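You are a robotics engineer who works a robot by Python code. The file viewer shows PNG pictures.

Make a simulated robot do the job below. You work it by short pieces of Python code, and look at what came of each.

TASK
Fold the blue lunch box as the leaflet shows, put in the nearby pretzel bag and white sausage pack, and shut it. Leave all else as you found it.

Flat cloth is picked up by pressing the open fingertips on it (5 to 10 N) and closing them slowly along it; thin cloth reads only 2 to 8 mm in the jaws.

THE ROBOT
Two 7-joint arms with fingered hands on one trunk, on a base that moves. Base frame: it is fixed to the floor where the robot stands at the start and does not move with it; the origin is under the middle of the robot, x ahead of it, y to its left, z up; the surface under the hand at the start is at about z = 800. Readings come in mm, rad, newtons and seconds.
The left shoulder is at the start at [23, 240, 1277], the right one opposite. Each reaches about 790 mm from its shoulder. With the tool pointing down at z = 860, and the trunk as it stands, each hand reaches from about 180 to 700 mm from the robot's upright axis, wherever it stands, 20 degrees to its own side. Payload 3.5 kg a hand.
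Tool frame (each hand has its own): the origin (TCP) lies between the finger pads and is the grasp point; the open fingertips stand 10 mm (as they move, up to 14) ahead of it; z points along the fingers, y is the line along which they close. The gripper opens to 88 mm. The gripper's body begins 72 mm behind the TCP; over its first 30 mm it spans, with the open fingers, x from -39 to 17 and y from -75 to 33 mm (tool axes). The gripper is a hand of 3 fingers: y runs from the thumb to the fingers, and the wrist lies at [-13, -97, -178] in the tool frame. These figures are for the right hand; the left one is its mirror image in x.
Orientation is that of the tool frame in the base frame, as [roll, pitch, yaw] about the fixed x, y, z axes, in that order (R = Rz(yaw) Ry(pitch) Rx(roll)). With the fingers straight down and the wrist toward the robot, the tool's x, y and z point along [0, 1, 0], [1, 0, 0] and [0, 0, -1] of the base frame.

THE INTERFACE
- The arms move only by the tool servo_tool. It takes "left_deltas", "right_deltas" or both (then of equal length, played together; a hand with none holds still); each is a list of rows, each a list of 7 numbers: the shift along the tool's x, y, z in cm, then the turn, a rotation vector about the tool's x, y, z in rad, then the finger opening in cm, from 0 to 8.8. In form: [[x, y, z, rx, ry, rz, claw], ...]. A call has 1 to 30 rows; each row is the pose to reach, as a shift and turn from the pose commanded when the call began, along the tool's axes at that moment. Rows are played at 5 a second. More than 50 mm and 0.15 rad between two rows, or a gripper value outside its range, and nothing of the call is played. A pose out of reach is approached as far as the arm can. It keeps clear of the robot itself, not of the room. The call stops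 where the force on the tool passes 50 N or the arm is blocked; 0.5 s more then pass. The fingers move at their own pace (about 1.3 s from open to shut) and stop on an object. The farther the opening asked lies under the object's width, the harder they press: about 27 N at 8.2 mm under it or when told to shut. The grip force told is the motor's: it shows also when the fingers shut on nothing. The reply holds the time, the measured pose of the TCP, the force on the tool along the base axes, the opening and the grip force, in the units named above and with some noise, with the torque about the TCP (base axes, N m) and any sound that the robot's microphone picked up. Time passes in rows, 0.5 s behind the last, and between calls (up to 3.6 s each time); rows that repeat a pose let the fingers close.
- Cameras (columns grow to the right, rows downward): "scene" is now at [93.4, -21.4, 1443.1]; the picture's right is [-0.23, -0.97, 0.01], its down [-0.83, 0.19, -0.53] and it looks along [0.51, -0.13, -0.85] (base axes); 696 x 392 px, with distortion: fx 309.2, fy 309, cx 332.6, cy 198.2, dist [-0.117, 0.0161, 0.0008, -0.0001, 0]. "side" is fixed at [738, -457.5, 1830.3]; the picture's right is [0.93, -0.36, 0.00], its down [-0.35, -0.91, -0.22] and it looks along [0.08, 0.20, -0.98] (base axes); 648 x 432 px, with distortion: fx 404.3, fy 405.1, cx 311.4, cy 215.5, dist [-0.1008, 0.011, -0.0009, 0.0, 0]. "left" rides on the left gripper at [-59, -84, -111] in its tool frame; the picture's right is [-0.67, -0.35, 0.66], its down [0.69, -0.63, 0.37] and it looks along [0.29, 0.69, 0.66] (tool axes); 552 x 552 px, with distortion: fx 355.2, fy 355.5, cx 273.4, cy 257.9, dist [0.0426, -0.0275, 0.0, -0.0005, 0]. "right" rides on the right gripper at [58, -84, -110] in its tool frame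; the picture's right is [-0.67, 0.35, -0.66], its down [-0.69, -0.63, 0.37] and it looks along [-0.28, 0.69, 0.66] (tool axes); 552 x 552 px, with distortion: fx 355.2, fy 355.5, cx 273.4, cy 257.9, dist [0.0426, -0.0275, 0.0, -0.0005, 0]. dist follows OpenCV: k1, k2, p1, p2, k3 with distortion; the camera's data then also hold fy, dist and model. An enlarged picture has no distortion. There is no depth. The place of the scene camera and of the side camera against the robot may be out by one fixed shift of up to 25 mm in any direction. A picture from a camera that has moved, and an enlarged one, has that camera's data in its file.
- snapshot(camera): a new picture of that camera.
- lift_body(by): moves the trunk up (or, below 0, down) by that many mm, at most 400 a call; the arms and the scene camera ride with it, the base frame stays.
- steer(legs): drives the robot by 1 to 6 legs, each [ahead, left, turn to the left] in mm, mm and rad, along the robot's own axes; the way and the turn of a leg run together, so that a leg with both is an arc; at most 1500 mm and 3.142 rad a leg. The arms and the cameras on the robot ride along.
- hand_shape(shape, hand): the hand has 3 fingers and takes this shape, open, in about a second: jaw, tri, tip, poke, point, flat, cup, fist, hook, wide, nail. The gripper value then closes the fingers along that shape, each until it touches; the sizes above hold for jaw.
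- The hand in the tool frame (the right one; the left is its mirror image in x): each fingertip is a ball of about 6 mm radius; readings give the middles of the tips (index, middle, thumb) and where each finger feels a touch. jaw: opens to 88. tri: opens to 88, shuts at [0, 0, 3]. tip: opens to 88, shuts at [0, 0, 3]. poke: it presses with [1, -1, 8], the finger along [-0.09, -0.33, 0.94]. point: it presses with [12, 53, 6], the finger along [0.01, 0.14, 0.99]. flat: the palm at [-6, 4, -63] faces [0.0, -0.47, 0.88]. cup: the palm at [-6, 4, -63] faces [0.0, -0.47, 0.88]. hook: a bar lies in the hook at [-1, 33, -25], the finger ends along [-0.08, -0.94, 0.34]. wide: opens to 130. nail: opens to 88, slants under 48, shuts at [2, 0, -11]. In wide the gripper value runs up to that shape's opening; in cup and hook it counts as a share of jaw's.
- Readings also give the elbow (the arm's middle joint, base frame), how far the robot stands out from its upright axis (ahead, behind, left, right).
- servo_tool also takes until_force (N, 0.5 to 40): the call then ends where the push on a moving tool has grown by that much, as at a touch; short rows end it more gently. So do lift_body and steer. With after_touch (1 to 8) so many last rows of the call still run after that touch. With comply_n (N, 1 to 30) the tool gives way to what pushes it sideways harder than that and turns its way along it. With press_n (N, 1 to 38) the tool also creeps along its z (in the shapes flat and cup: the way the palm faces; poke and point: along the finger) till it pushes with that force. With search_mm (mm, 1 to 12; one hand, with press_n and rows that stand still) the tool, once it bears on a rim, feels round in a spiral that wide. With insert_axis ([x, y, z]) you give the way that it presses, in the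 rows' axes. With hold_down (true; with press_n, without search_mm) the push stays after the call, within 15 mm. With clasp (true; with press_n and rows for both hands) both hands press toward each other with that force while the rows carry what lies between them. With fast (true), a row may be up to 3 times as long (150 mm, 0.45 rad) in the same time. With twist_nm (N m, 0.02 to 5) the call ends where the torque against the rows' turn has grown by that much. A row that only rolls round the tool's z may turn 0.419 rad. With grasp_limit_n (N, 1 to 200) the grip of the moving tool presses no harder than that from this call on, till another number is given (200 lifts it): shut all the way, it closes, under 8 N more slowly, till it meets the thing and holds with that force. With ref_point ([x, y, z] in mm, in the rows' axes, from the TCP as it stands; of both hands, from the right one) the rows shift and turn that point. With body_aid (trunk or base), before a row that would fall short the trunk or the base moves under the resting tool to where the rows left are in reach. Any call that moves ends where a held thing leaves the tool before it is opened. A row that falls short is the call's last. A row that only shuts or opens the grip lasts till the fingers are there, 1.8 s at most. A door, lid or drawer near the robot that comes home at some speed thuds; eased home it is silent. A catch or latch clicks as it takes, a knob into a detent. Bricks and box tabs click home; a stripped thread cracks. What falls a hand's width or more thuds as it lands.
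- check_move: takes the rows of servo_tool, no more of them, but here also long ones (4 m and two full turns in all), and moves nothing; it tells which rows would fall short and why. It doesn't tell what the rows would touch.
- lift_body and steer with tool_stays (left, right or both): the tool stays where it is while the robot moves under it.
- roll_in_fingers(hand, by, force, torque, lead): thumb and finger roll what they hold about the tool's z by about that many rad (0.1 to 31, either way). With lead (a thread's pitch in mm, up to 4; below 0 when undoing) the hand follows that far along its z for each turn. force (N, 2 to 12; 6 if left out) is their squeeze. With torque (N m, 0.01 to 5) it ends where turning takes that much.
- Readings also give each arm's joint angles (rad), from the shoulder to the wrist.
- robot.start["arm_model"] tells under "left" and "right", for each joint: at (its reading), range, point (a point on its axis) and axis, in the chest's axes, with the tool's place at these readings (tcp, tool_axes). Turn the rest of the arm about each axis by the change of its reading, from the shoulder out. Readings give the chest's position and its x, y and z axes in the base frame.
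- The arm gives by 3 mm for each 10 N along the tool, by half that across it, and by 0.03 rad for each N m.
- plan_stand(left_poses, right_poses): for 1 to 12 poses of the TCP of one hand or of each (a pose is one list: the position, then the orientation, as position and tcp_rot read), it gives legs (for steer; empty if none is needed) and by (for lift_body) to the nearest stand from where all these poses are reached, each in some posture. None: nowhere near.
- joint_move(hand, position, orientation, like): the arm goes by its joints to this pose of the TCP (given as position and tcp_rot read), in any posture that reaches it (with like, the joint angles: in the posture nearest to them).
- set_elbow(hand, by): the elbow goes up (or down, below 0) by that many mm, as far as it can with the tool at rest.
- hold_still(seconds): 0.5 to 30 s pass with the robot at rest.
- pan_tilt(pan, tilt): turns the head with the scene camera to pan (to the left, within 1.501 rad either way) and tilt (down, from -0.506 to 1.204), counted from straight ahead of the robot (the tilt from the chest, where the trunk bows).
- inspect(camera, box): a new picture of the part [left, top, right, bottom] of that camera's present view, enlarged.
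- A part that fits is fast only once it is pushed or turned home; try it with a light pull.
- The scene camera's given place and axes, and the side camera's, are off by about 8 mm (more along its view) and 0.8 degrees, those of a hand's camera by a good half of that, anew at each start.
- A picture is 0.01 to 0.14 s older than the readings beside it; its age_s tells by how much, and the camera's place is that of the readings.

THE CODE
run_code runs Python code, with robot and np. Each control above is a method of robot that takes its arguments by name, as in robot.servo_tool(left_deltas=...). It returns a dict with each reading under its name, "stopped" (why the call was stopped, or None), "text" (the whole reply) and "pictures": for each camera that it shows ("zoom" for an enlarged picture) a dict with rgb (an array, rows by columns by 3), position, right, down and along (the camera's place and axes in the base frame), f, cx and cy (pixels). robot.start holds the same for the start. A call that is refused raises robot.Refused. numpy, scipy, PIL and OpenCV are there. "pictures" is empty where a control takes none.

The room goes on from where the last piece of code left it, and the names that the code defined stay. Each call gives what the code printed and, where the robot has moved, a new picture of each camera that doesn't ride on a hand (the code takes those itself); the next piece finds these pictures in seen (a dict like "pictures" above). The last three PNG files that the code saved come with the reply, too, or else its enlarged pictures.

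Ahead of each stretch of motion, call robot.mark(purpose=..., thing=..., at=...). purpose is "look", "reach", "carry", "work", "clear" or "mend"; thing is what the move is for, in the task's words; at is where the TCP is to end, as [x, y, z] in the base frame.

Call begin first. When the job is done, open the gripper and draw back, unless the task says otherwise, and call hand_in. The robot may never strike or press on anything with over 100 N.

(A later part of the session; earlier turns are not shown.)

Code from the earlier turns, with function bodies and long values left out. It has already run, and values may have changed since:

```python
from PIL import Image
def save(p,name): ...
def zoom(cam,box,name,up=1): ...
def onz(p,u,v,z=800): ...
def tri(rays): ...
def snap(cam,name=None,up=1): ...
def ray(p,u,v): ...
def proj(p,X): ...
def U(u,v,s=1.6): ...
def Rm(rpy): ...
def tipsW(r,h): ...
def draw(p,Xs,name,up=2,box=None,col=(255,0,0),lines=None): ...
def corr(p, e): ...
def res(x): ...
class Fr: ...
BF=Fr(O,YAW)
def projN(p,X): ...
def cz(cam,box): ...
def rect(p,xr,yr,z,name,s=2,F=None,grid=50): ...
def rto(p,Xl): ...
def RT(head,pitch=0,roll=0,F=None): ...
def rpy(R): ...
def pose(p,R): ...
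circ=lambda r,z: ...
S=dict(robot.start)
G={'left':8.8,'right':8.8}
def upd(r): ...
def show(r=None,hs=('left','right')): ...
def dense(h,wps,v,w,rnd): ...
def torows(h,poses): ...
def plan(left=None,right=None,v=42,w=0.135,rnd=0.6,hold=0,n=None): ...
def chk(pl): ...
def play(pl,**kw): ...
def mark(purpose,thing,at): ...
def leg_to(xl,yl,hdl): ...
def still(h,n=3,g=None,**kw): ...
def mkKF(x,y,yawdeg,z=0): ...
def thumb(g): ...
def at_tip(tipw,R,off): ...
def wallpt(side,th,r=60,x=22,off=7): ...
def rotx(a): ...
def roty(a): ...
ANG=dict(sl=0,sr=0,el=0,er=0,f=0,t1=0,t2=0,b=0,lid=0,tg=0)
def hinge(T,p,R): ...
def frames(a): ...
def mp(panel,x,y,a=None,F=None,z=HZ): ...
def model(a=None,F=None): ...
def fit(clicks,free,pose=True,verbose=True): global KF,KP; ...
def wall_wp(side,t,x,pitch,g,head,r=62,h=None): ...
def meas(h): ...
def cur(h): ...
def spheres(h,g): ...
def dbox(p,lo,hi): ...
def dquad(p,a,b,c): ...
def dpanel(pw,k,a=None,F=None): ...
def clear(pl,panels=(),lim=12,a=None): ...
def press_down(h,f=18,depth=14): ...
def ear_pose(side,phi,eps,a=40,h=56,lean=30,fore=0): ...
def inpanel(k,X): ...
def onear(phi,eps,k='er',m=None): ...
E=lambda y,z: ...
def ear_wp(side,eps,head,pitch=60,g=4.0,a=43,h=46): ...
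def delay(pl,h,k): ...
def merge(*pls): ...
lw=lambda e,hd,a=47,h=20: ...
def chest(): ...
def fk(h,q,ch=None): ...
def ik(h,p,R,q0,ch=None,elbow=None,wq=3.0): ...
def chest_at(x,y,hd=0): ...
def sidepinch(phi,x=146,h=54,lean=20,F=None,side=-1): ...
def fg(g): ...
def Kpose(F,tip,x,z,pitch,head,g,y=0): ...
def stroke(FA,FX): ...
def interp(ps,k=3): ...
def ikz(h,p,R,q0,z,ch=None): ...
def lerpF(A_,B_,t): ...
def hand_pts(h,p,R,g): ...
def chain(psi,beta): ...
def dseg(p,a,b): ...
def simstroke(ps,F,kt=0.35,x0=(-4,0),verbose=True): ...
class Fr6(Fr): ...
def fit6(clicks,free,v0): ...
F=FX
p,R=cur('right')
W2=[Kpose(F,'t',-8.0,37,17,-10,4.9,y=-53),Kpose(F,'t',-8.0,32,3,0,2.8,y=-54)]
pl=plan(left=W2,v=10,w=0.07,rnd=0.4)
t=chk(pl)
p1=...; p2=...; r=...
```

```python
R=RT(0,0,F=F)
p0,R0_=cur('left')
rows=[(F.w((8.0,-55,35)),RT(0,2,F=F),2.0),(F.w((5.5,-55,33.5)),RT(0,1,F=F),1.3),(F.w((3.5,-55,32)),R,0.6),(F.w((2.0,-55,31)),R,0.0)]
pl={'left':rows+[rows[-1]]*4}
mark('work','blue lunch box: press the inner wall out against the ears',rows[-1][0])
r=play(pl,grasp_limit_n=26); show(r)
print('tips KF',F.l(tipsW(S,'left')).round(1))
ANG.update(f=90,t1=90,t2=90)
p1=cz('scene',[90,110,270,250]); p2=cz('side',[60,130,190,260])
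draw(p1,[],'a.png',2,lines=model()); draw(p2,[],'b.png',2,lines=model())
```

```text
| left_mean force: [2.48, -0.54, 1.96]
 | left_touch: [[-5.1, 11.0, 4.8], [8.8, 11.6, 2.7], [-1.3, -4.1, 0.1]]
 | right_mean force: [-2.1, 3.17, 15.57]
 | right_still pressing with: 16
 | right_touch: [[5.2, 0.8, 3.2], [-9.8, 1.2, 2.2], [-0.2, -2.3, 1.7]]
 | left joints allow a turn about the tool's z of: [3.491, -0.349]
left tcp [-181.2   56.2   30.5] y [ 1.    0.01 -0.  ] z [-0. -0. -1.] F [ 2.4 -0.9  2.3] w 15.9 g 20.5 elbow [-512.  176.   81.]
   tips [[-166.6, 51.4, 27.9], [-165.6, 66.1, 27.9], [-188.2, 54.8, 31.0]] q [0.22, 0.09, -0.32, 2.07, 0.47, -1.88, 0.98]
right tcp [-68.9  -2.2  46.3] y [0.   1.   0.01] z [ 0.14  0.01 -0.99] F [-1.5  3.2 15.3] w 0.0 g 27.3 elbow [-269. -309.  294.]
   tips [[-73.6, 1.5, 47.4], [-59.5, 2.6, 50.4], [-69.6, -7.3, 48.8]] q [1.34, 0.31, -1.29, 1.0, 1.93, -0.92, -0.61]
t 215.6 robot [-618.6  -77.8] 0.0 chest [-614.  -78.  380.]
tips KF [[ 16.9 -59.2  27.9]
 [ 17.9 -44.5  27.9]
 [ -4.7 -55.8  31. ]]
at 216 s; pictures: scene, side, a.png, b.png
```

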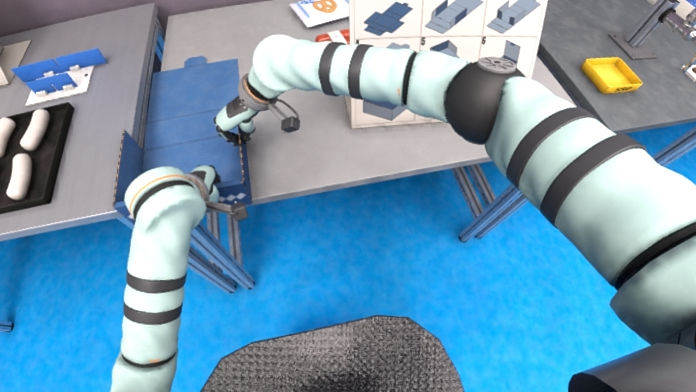

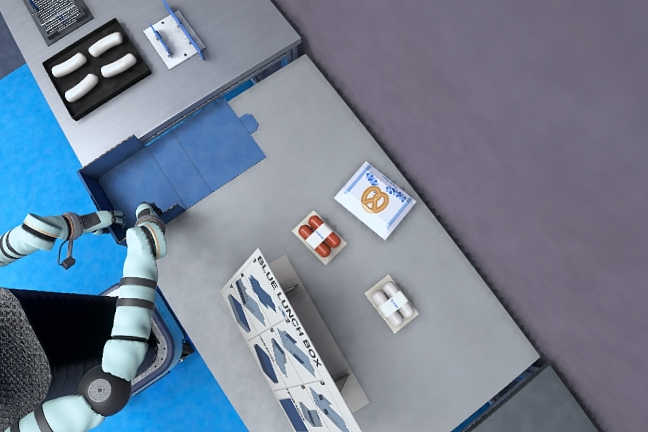

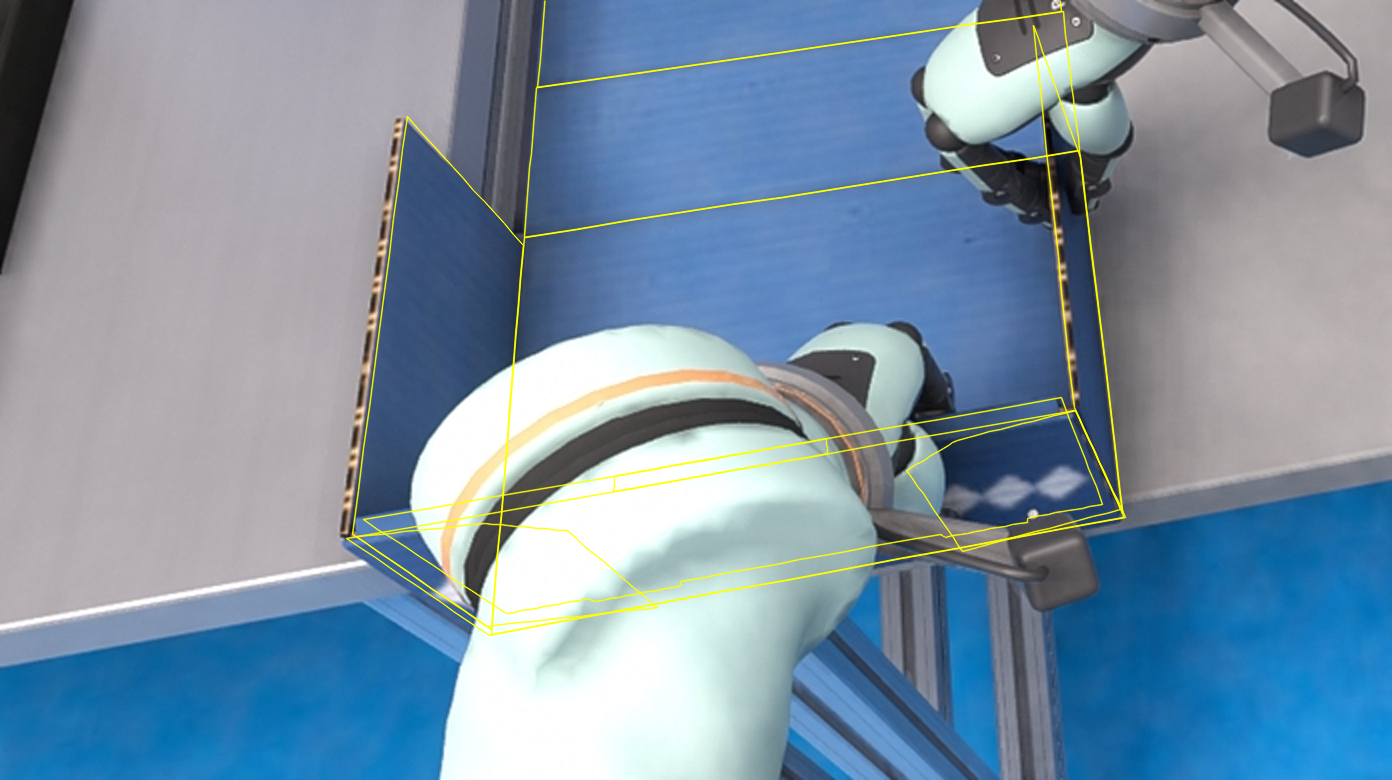

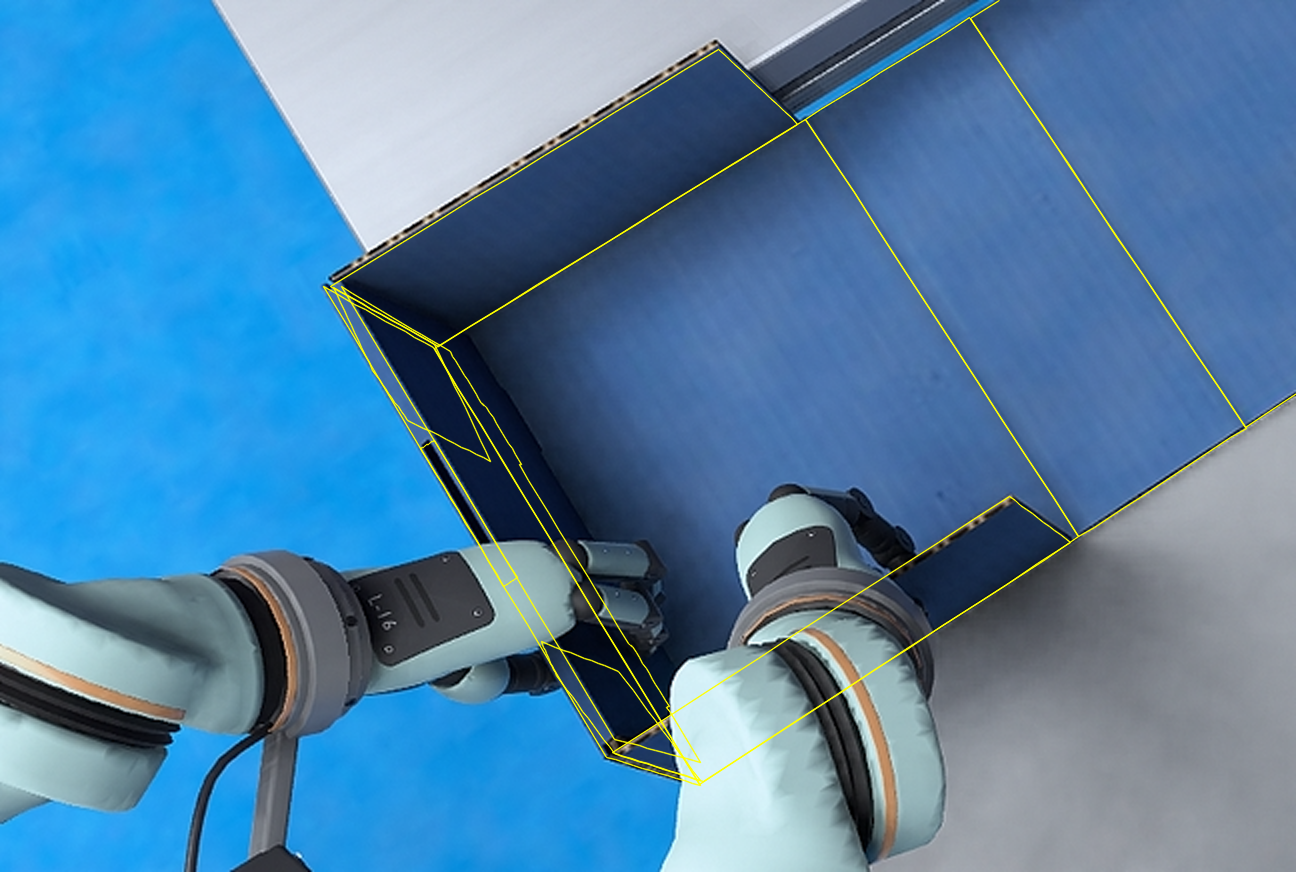

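```python
P=F.w((2.0,-55,30))
rows=[(P,RT(0,a,F=F),0.0) for a in (0,2,4,6,6,6)]
mark('work','blue lunch box: press the inner wall out against the ears',P)
r=play({'left':rows},grasp_limit_n=200); show(r)
print('tips KF',F.l(tipsW(S,'left')).round(1))
p2=cz('side',[70,150,160,250]); draw(p2,[],'b.png',2)
pL=snap('left'); Image.fromarray(np.asarray(pL['rgb']).astype(np.uint8)).save('a.png')
pR=snap('right'); Image.fromarray(np.asarray(pR['rgb']).astype(np.uint8)).save('c.png')
```

```text
| left_mean force: [0.34, 2.03, 3.88]
 | left_touch: [[-5.2, 11.3, 3.3], [8.7, 10.9, 2.6], [-0.9, -3.5, 0.9]]
 | right_mean force: [-1.58, 2.13, 15.28]
 | right_still pressing with: 16
 | right_touch: [[5.2, 1.4, 2.6], [-9.9, 0.9, 2.8], [-0.5, -2.9, 1.4]]
 | left joints allow a turn about the tool's z of: [5.411, -0.698]
left tcp [-181.2   54.9   29.5] y [ 0.99 -0.    0.1 ] z [ 0.1   0.   -0.99] F [1.2 0.3 3.1] w 14.1 g 26.9 elbow [-516.  216.   85.]
   tips [[-166.5, 50.1, 28.5], [-166.3, 63.8, 28.9], [-187.2, 53.9, 29.4]] q [0.21, 0.24, -0.44, 2.1, 0.41, -1.73, 1.08]
right tcp [-69.   -2.2  46.2] y [0.   1.   0.01] z [ 0.14  0.01 -0.99] F [-1.1  2.4 15.4] w 0.0 g 27.5 elbow [-269. -309.  294.]
   tips [[-73.6, 1.4, 47.3], [-59.5, 2.5, 50.3], [-69.6, -7.4, 48.7]] q [1.34, 0.31, -1.29, 1.0, 1.93, -0.92, -0.61]
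t 217.2 robot [-618.6  -77.8] 0.0 chest [-615.  -78.  380.]
tips KF [[ 17.  -60.5  28.5]
 [ 17.2 -46.8  28.9]
 [ -3.7 -56.7  29.4]]
at 217 s; pictures: scene, side, b.png, a.png, c.png
```

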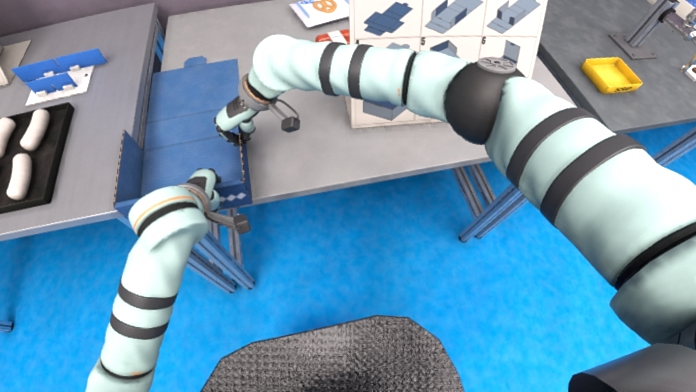

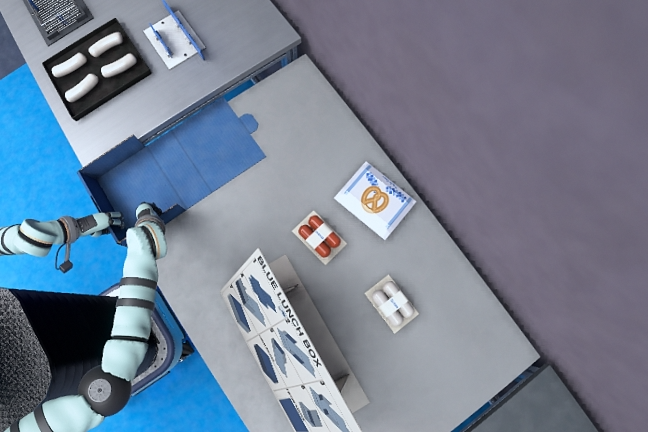

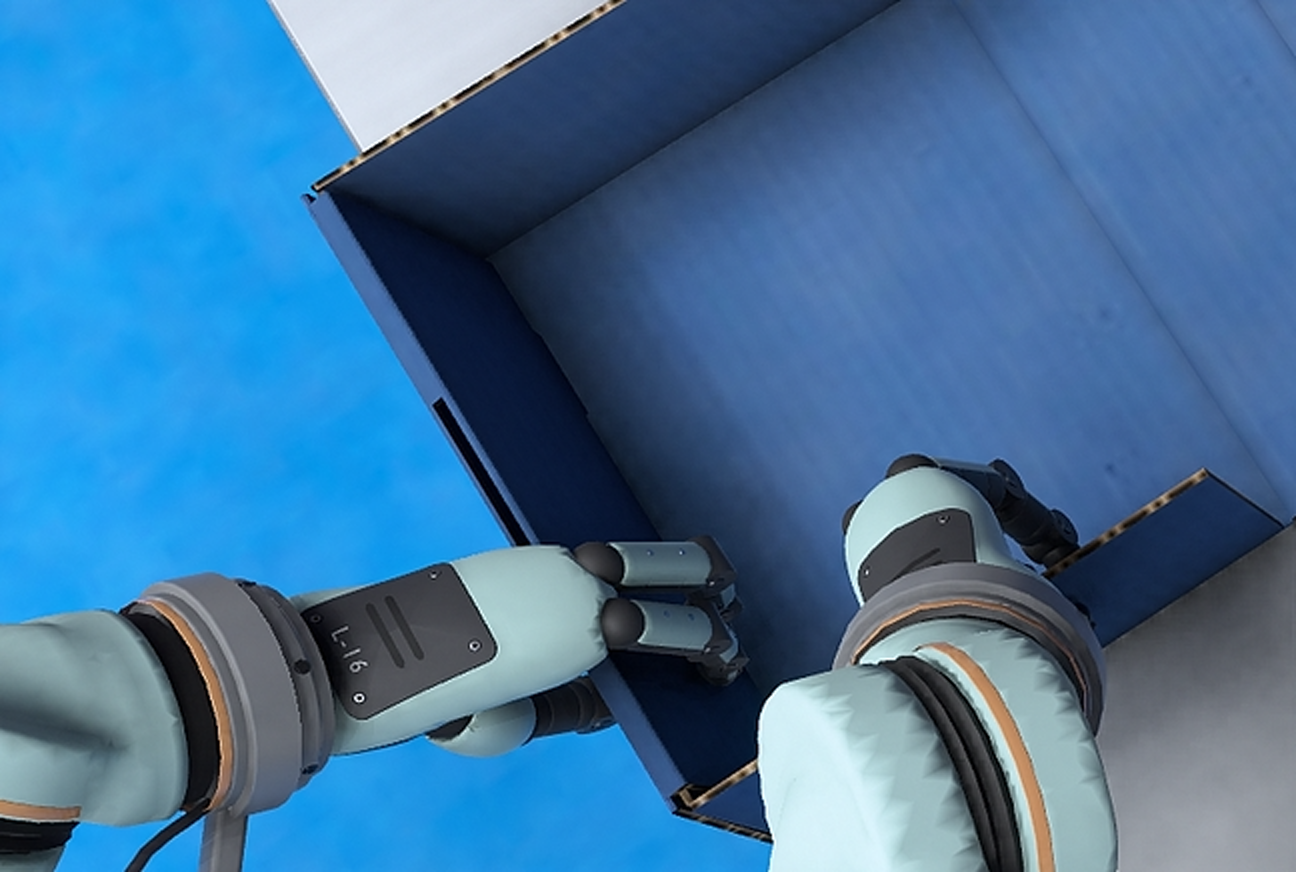

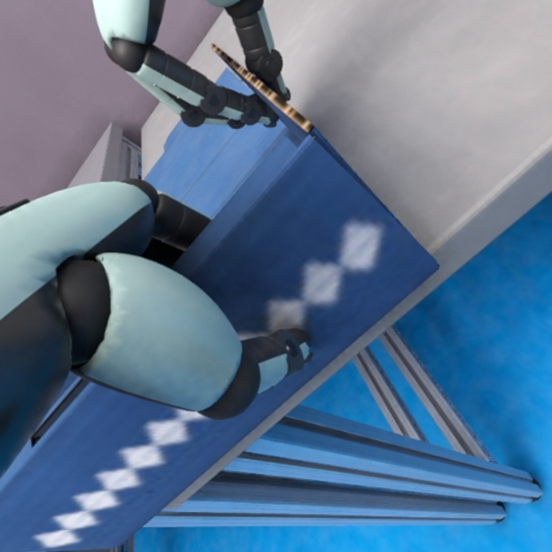

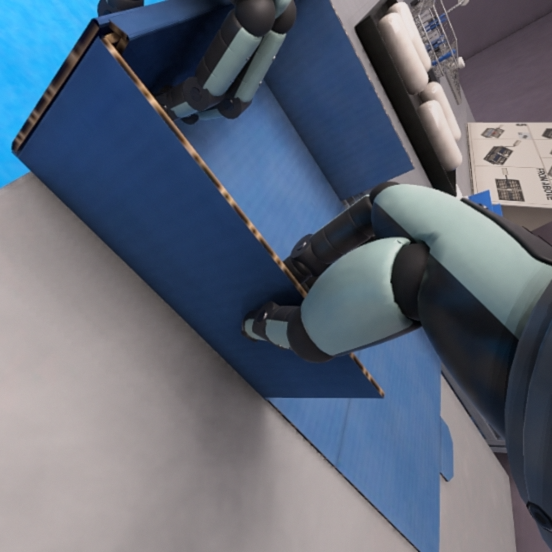

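```python
z1=cz('right',[60,0,240,140]); draw(z1,[],'a.png',2)
z2=cz('side',[95,180,135,230]); draw(z2,[],'b.png',2,lines=model())
z3=cz('left',[230,90,370,230]); draw(z3,[],'c.png',2)
print(r['text'])
```

```text
time_s: 217.2
left_position: [337.3, -78.3, 831.4]
left_tcp_rot: [3.041, -0.001, 1.808]
left_ft_force: [1.1, 0.6, 3.1]
left_mean force: [0.34, 2.03, 3.88]
left_wrist_torque: [0.0, 0.07, 0.0]
left_width: 14.1
left_grasp_force: 26.9
left_shape: jaw
left_fingertips: [[-4.8, 14.2, 3.3], [8.9, 14.4, 3.0], [-1.1, -6.3, 0.4]]
left_touch: [[-5.2, 11.3, 3.3], [8.7, 10.9, 2.6], [-0.9, -3.5, 0.9]]
left_joint angles: [0.208, 0.236, -0.436, 2.105, 0.407, -1.733, 1.077]
left_elbow: [-26.3, -1.7, 886.5]
right_position: [459.1, -106.8, 851.8]
right_tcp_rot: [3.135, 0.144, -2.902]
right_ft_force: [-1.7, 2.1, 15.4]
right_mean force: [-1.58, 2.13, 15.28]
right_still pressing with: 16
right_wrist_torque: [0.05, 0.04, -0.01]
right_width: 0.0
right_grasp_force: 27.5
right_shape: jaw
right_fingertips: [[4.6, 3.1, 2.9], [-9.8, 4.3, 2.0], [0.4, -5.6, 2.0]]
right_touch: [[5.2, 1.4, 2.6], [-9.9, 0.9, 2.8], [-0.5, -2.9, 1.4]]
right_joint angles: [1.339, 0.311, -1.288, 1.0, 1.932, -0.916, -0.614]
right_elbow: [338.9, -452.2, 1094.6]
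left joints allow a turn about the tool's z of: [5.411, -0.698]
trunk travel left (down, up): [-257.0, 197.0]
robot x, y, heading: [-56.0, -311.6, 0.241]
stands out: [590.0, 252.0, 361.0, 311.0]
chest position: [-52.2, -311.0, 1180.8]
chest axes: [[0.9662, 0.2358, -0.1045], [-0.2371, 0.9715, -0.0006], [0.1014, 0.0253, 0.9945]]
head pan, tilt: [-0.23, 0.983]
at 217 s; pictures: a.png, b.png, c.png
```

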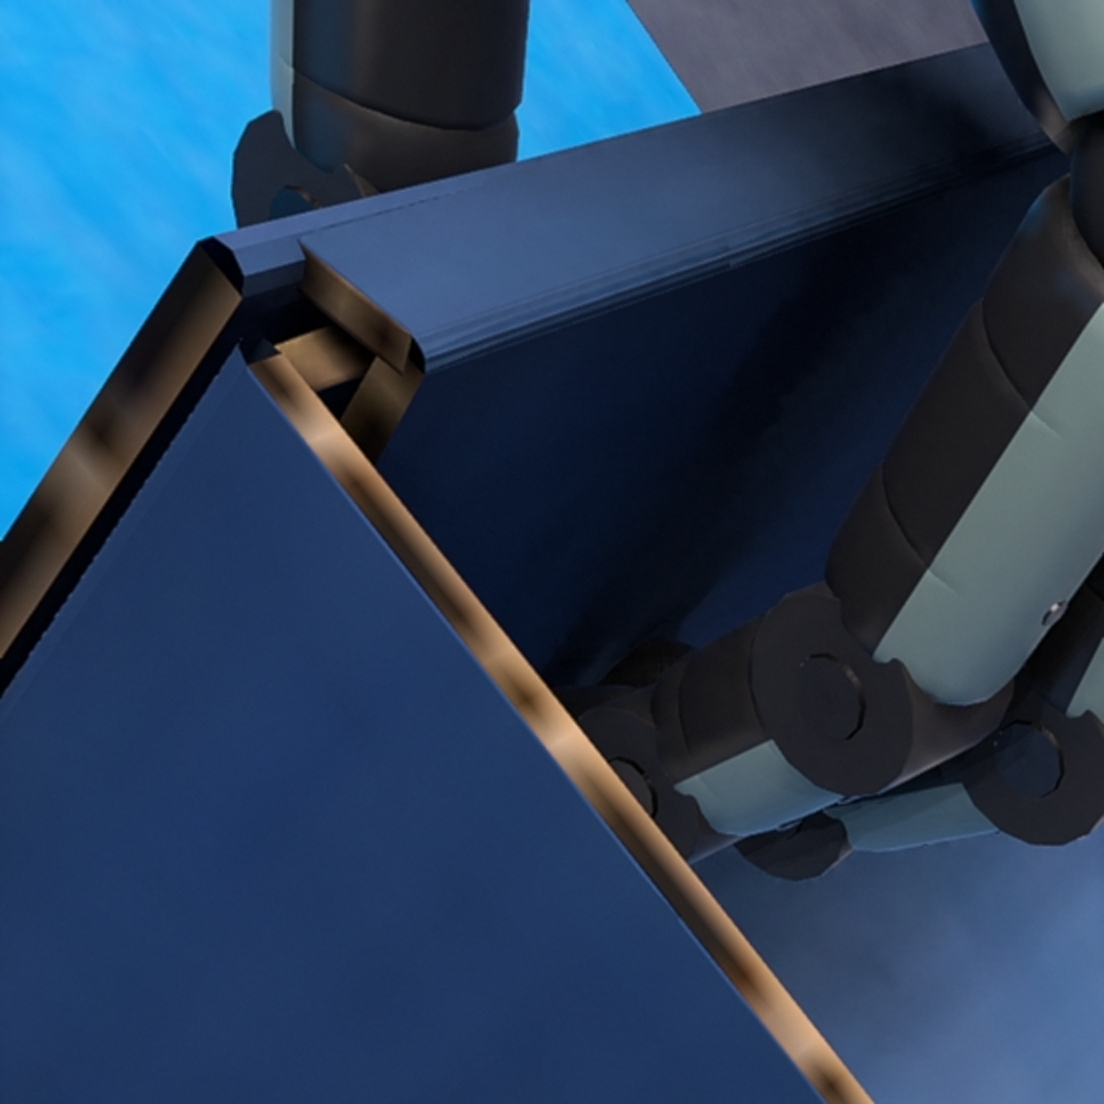

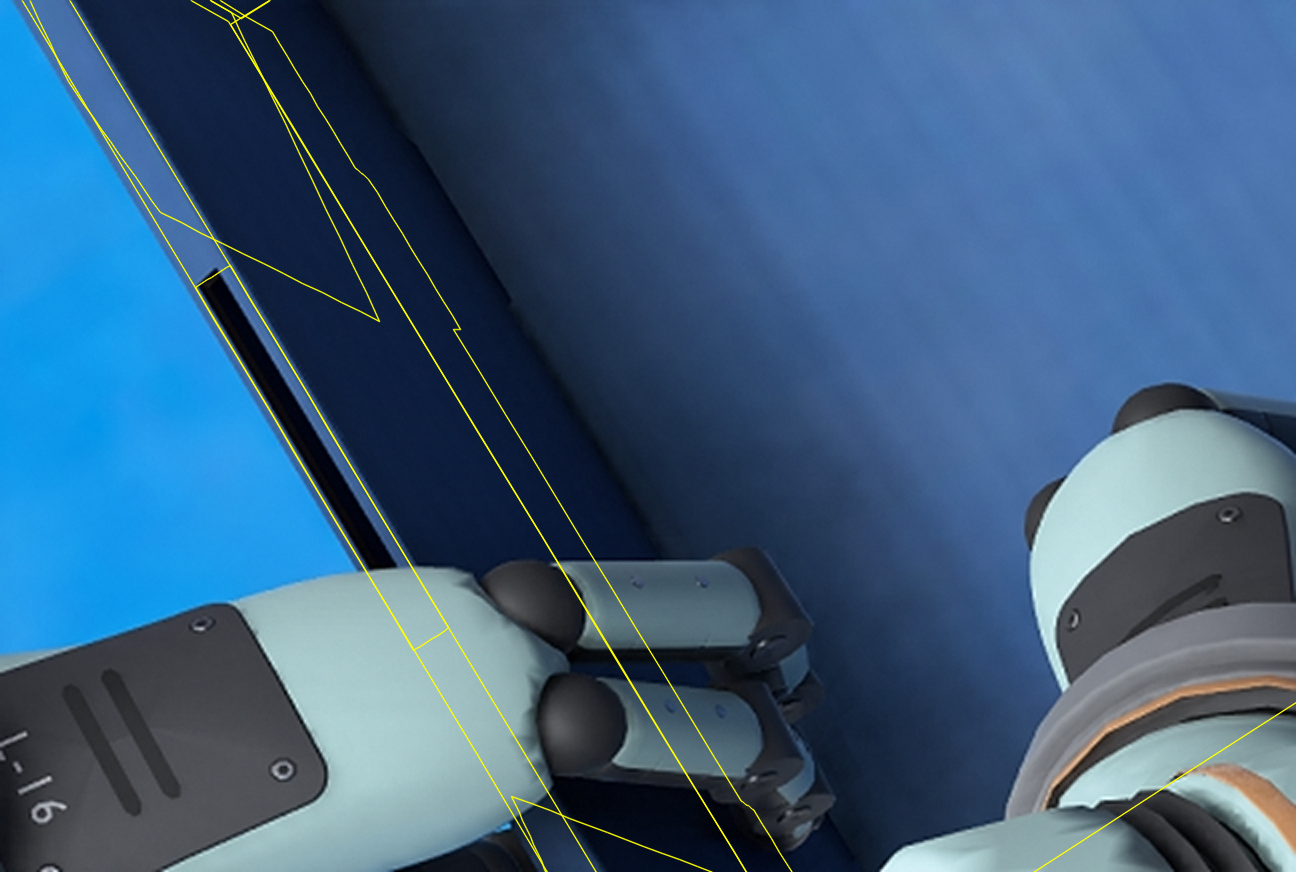

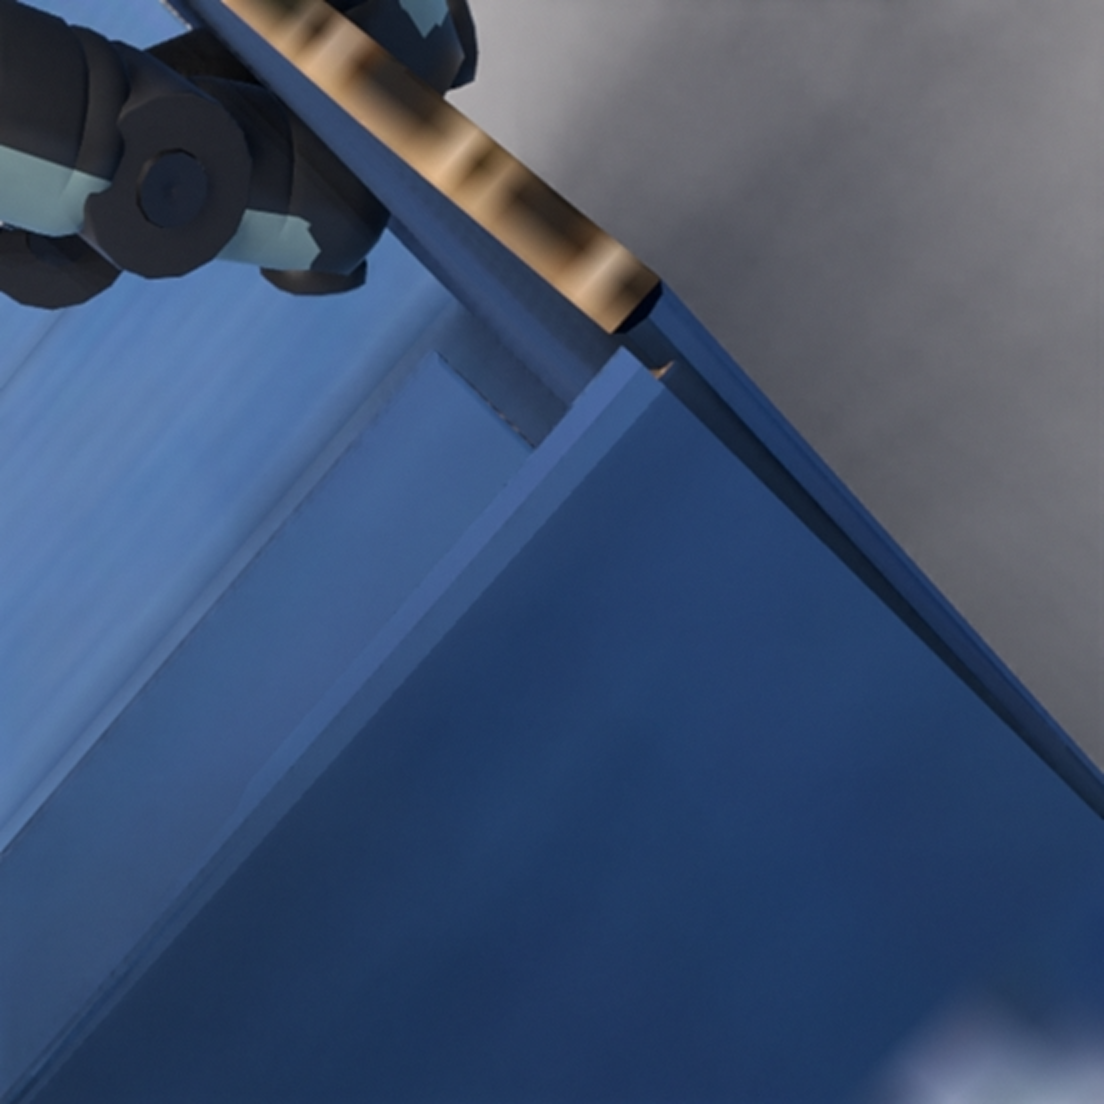

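```python
rows=[(F.w((x,-55.5,30)),RT(0,a,F=F),0.0) for a,x in ((9,1.8),(12,1.2),(15,0.6),(18,0.0),(18,-0.3),(18,-0.3))]
pl={'left':rows}; print(chk(pl))
mark('work','blue lunch box: press the inner wall out against the ears',rows[-1][0])
r=play(pl); show(r); print(r['left_wrist_torque'])
print('tips KF',F.l(tipsW(S,'left')).round(1))
z1=cz('right',[20,0,260,200]); draw(z1,[],'a.png',2)
z2=cz('side',[80,160,150,245]); draw(z2,[],'b.png',2,lines=model())
```

```text
every row is in reach
left fingertips at the last pose, as now bent (base frame): [[349.0, -81.0, 833.0], [345.0, -67.0, 833.0], [328.0, -82.0, 830.0]]
 | left_touch: [[-6.3, 10.9, 3.3], [7.1, 10.8, 2.9], [-1.3, -1.9, 0.8]]
 | right_still pressing with: 16
 | right_touch: [[4.8, 0.6, 3.8], [-10.0, 1.3, 1.7], [0.1, -3.4, 1.2]]
 | left joints allow a turn about the tool's z of: [6.283, -0.698]
left tcp [-183.9   56.5   30.1] y [0.96 0.   0.29] z [ 0.29  0.   -0.96] F [ 5.7 -2.5  0.5] w 13.7 g 26.8 elbow [-540.  244.   89.]
   tips [[-168.4, 49.6, 30.4], [-168.0, 64.5, 31.9], [-188.3, 54.3, 28.7]] q [0.13, 0.32, -0.54, 2.14, 0.12, -1.47, 1.12]
right tcp [-68.2  -1.9  47. ] y [0.   1.   0.01] z [ 0.14  0.01 -0.99] F [-3.7  4.4 13.9] w 0.0 g 27.4 elbow [-268. -308.  295.]
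   tips [[-73.2, 2.0, 47.7], [-59.1, 3.1, 50.7], [-69.2, -6.7, 49.1]] q [1.34, 0.31, -1.29, 1.01, 1.93, -0.92, -0.61]
t 218.5 robot [-618.6  -77.8] 0.0 chest [-614.  -78.  380.]
[-0.19, 0.68, 0.07]
tips KF [[ 15.1 -61.   30.4]
 [ 15.5 -46.1  31.9]
 [ -4.8 -56.3  28.7]]
at 219 s; pictures: scene, side, a.png, b.png
```

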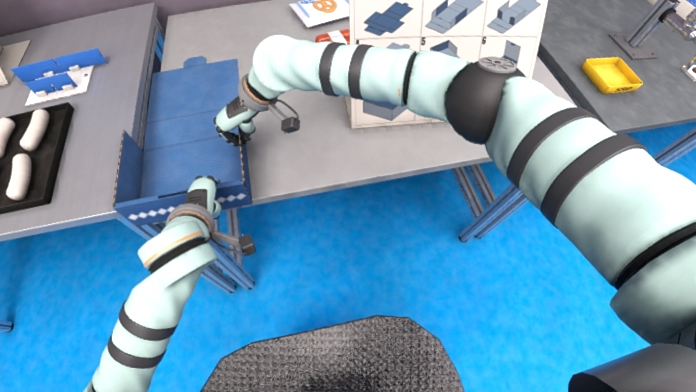

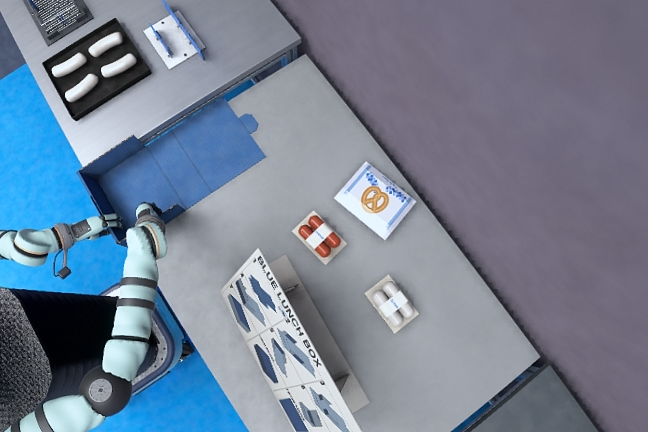

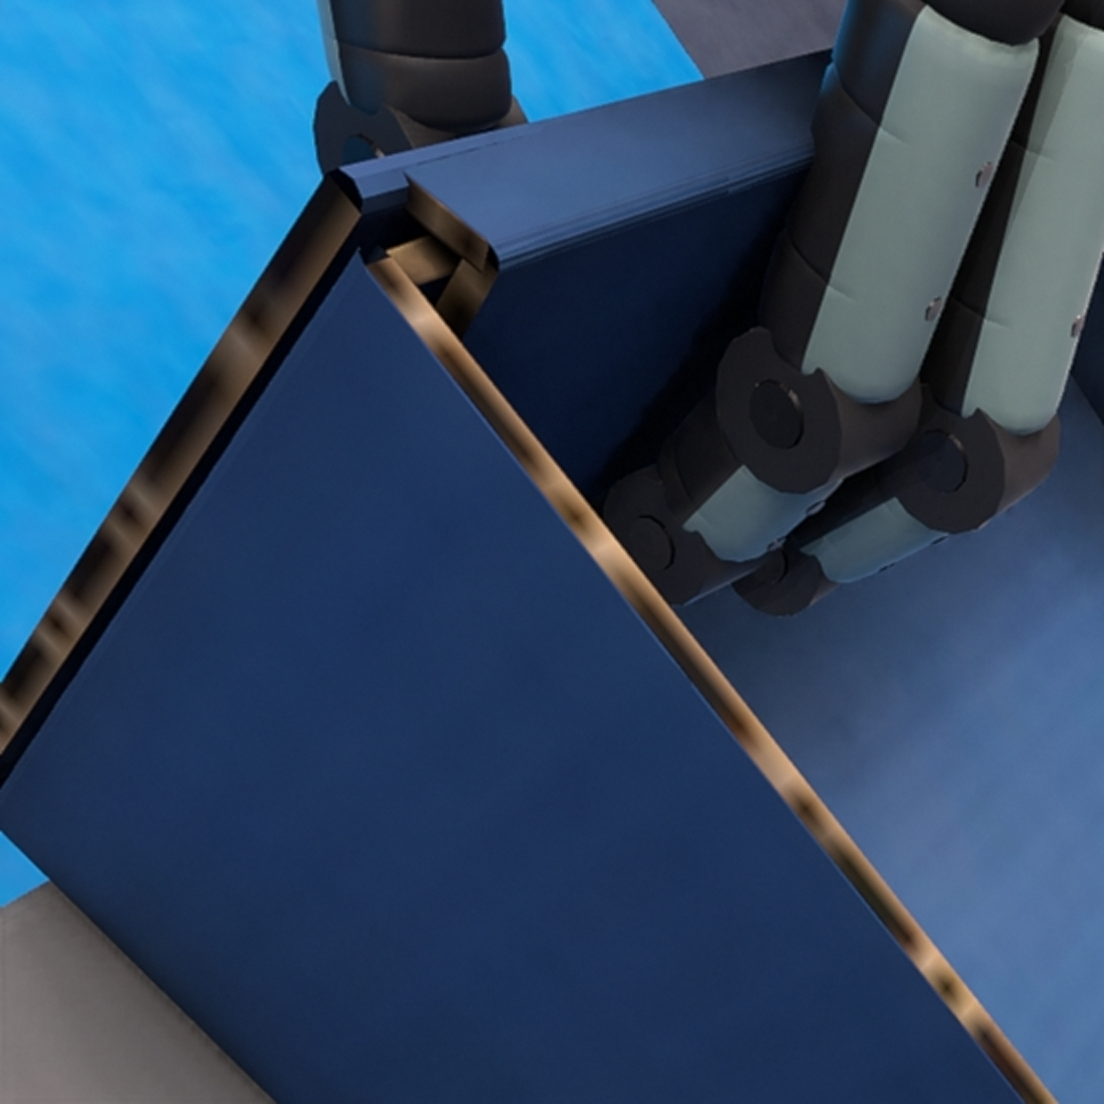

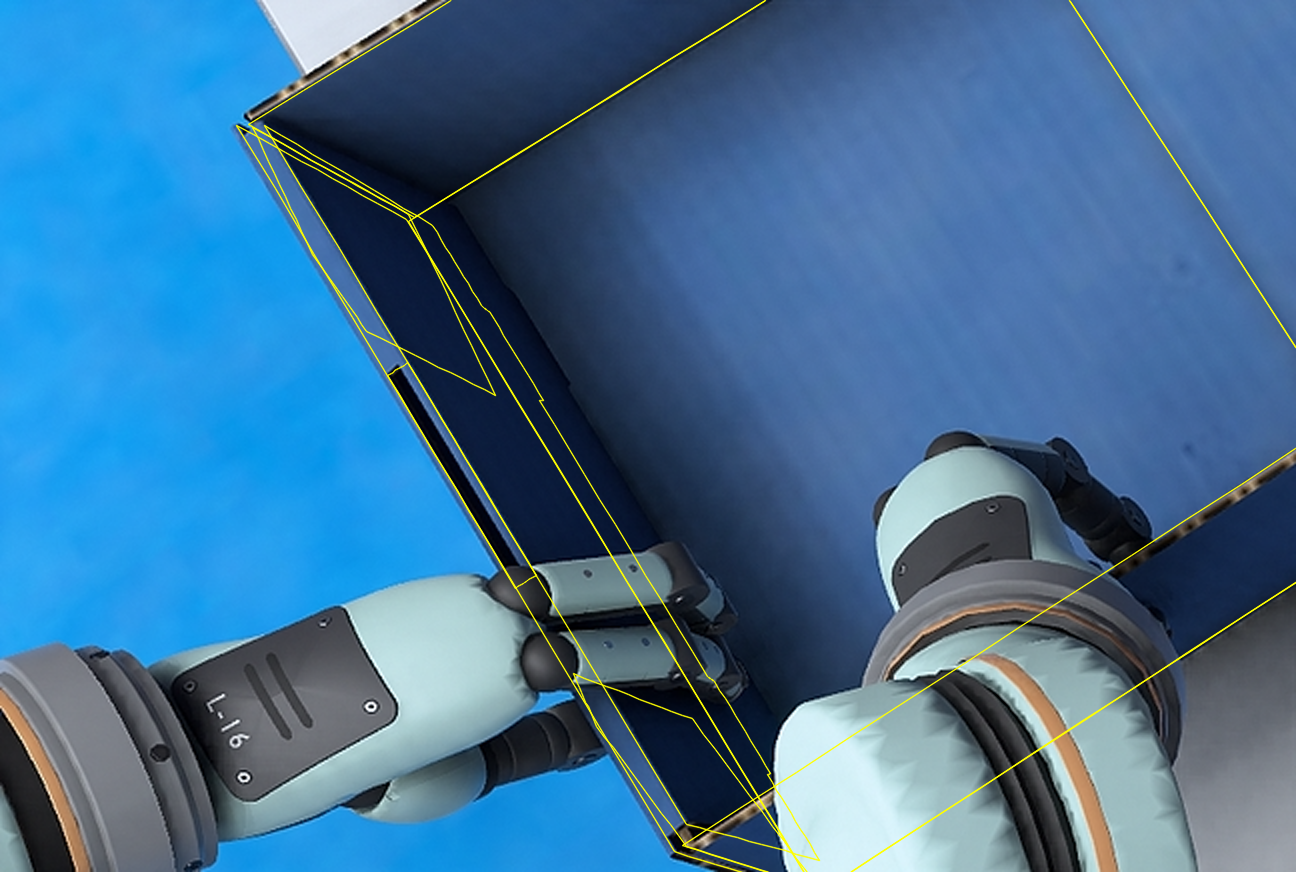

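```python
print([ (j['range']) for j in robot.start['arm_model']['left']['joints']] if 'joints' in robot.start['arm_model']['left'] else robot.start['arm_model']['left'].keys())
W=[(F.w((2.5,-55.5,31)),RT(0,12,F=F),2.0),(F.w((4.0,-55.5,29)),RT(0,5,F=F),2.6),(F.w((4.0,-55.5,23)),RT(0,-2,F=F),2.6),(F.w((3.5,-55.5,19.5)),RT(0,-5,F=F),2.2)]
rows=[(F.w((1.0,-55.5,30.5)),RT(0,15,F=F),1.9)]+W+[(F.w((2.0,-55.5,19.5)),RT(0,-5,F=F),0.0)]*3
pl={'left':rows}; t=chk(pl); print(t)
```

```text
dict_keys(['at', 'range', 'point', 'axis', 'slides', 'tcp', 'tool_axes'])
every row is in reach
left fingertips at the last pose, as now bent (base frame): [[351.0, -83.0, 816.0], [349.0, -69.0, 817.0], [332.0, -82.0, 822.0]]
at 219 s; pictures: scene, side
```

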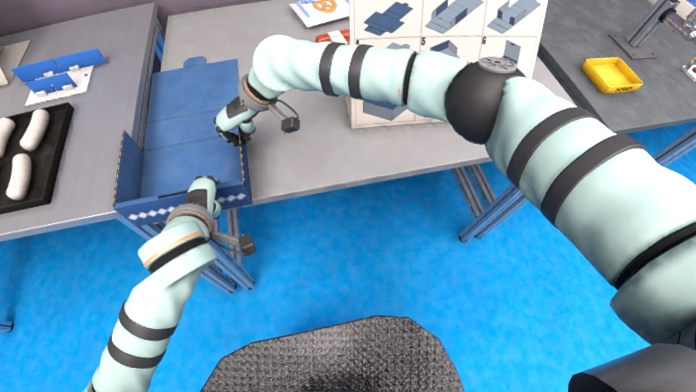

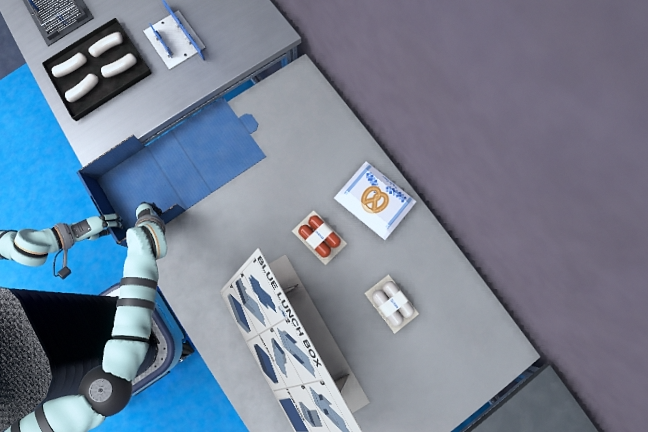

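```python
mark('work','blue lunch box: press the inner wall out low down, near the tabs',rows[-1][0])
r=play({'left':rows[:5]}); show(r,('left',)); print(r['left_wrist_torque'])
if not r.get('stopped') and np.linalg.norm(r['left_ft_force'])<10:
    r=play({'left':rows[5:]+[rows[-1]]}); show(r); print(r['left_wrist_torque'])
print('tips KF',F.l(tipsW(S,'left')).round(1))
z1=cz('right',[20,0,260,200]); draw(z1,[],'a.png',2)
z2=cz('side',[80,160,150,245]); draw(z2,[],'b.png',2,lines=model())
```

```text
| left_touch: [[-4.8, 10.1, 3.3], -, [-1.0, -3.7, 0.4]]
 | right_still pressing with: 16
 | right_touch: [[4.8, 0.1, 3.1], [-9.9, 0.5, 2.0], [-0.5, -2.7, 1.9]]
 | left joints allow a turn about the tool's z of: [3.316, -0.698]
left tcp [-180.4   53.8   20.5] y [ 1.   -0.   -0.06] z [-0.06 -0.   -1.  ] F [-1.3 -0.1  0.2] w 22.3 g 11.4 elbow [-490.  210.   87.]
   tips [[-166.7, 49.1, 17.4], [-163.9, 62.6, 17.9], [-189.2, 52.8, 21.7]] q [0.29, 0.22, -0.39, 2.02, 0.61, -1.92, 1.14]
t 220.0 robot [-618.7  -77.7] 0.0 chest [-615.  -78.  380.]
[0.0, -0.01, 0.02]
 | left_mean force: [-1.2, -4.14, 0.94]
 | left_touch: [[-2.3, 6.8, 2.1], [9.2, 6.8, 2.6], [-1.2, -1.9, 0.2]]
 | right_mean force: [-2.36, 2.54, 15.72]
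 | right_still pressing with: 16
 | right_touch: [[5.2, 1.6, 3.1], [-11.5, 1.6, 2.0], [0.7, -2.2, 1.0]]
 | left joints allow a turn about the tool's z of: [3.316, -0.698]
left tcp [-180.8   54.6   19.9] y [ 1.    0.   -0.08] z [-0.08  0.   -1.  ] F [-1.7 -3.4  1.6] w 12.2 g 26.7 elbow [-488.  206.   91.]
   tips [[-170.9, 52.1, 17.0], [-170.8, 63.2, 17.7], [-187.5, 53.2, 21.0]] q [0.29, 0.2, -0.38, 2.01, 0.63, -1.96, 1.14]
right tcp [-68.6  -2.6  46. ] y [0.   1.   0.01] z [ 0.14  0.01 -0.99] F [-1.5  1.7 15.8] w 0.0 g 26.9 elbow [-269. -308.  292.]
   tips [[-73.2, 0.8, 47.2], [-59.1, 2.0, 50.2], [-69.2, -7.9, 48.6]] q [1.34, 0.31, -1.29, 0.99, 1.93, -0.92, -0.62]
t 221.0 robot [-618.6  -77.8] 0.0 chest [-615.  -79.  381.]
[0.01, -0.06, -0.06]
tips KF [[ 12.6 -58.5  17. ]
 [ 12.7 -47.4  17.7]
 [ -4.  -57.4  21. ]]
at 221 s; pictures: scene, side, a.png, b.png
```

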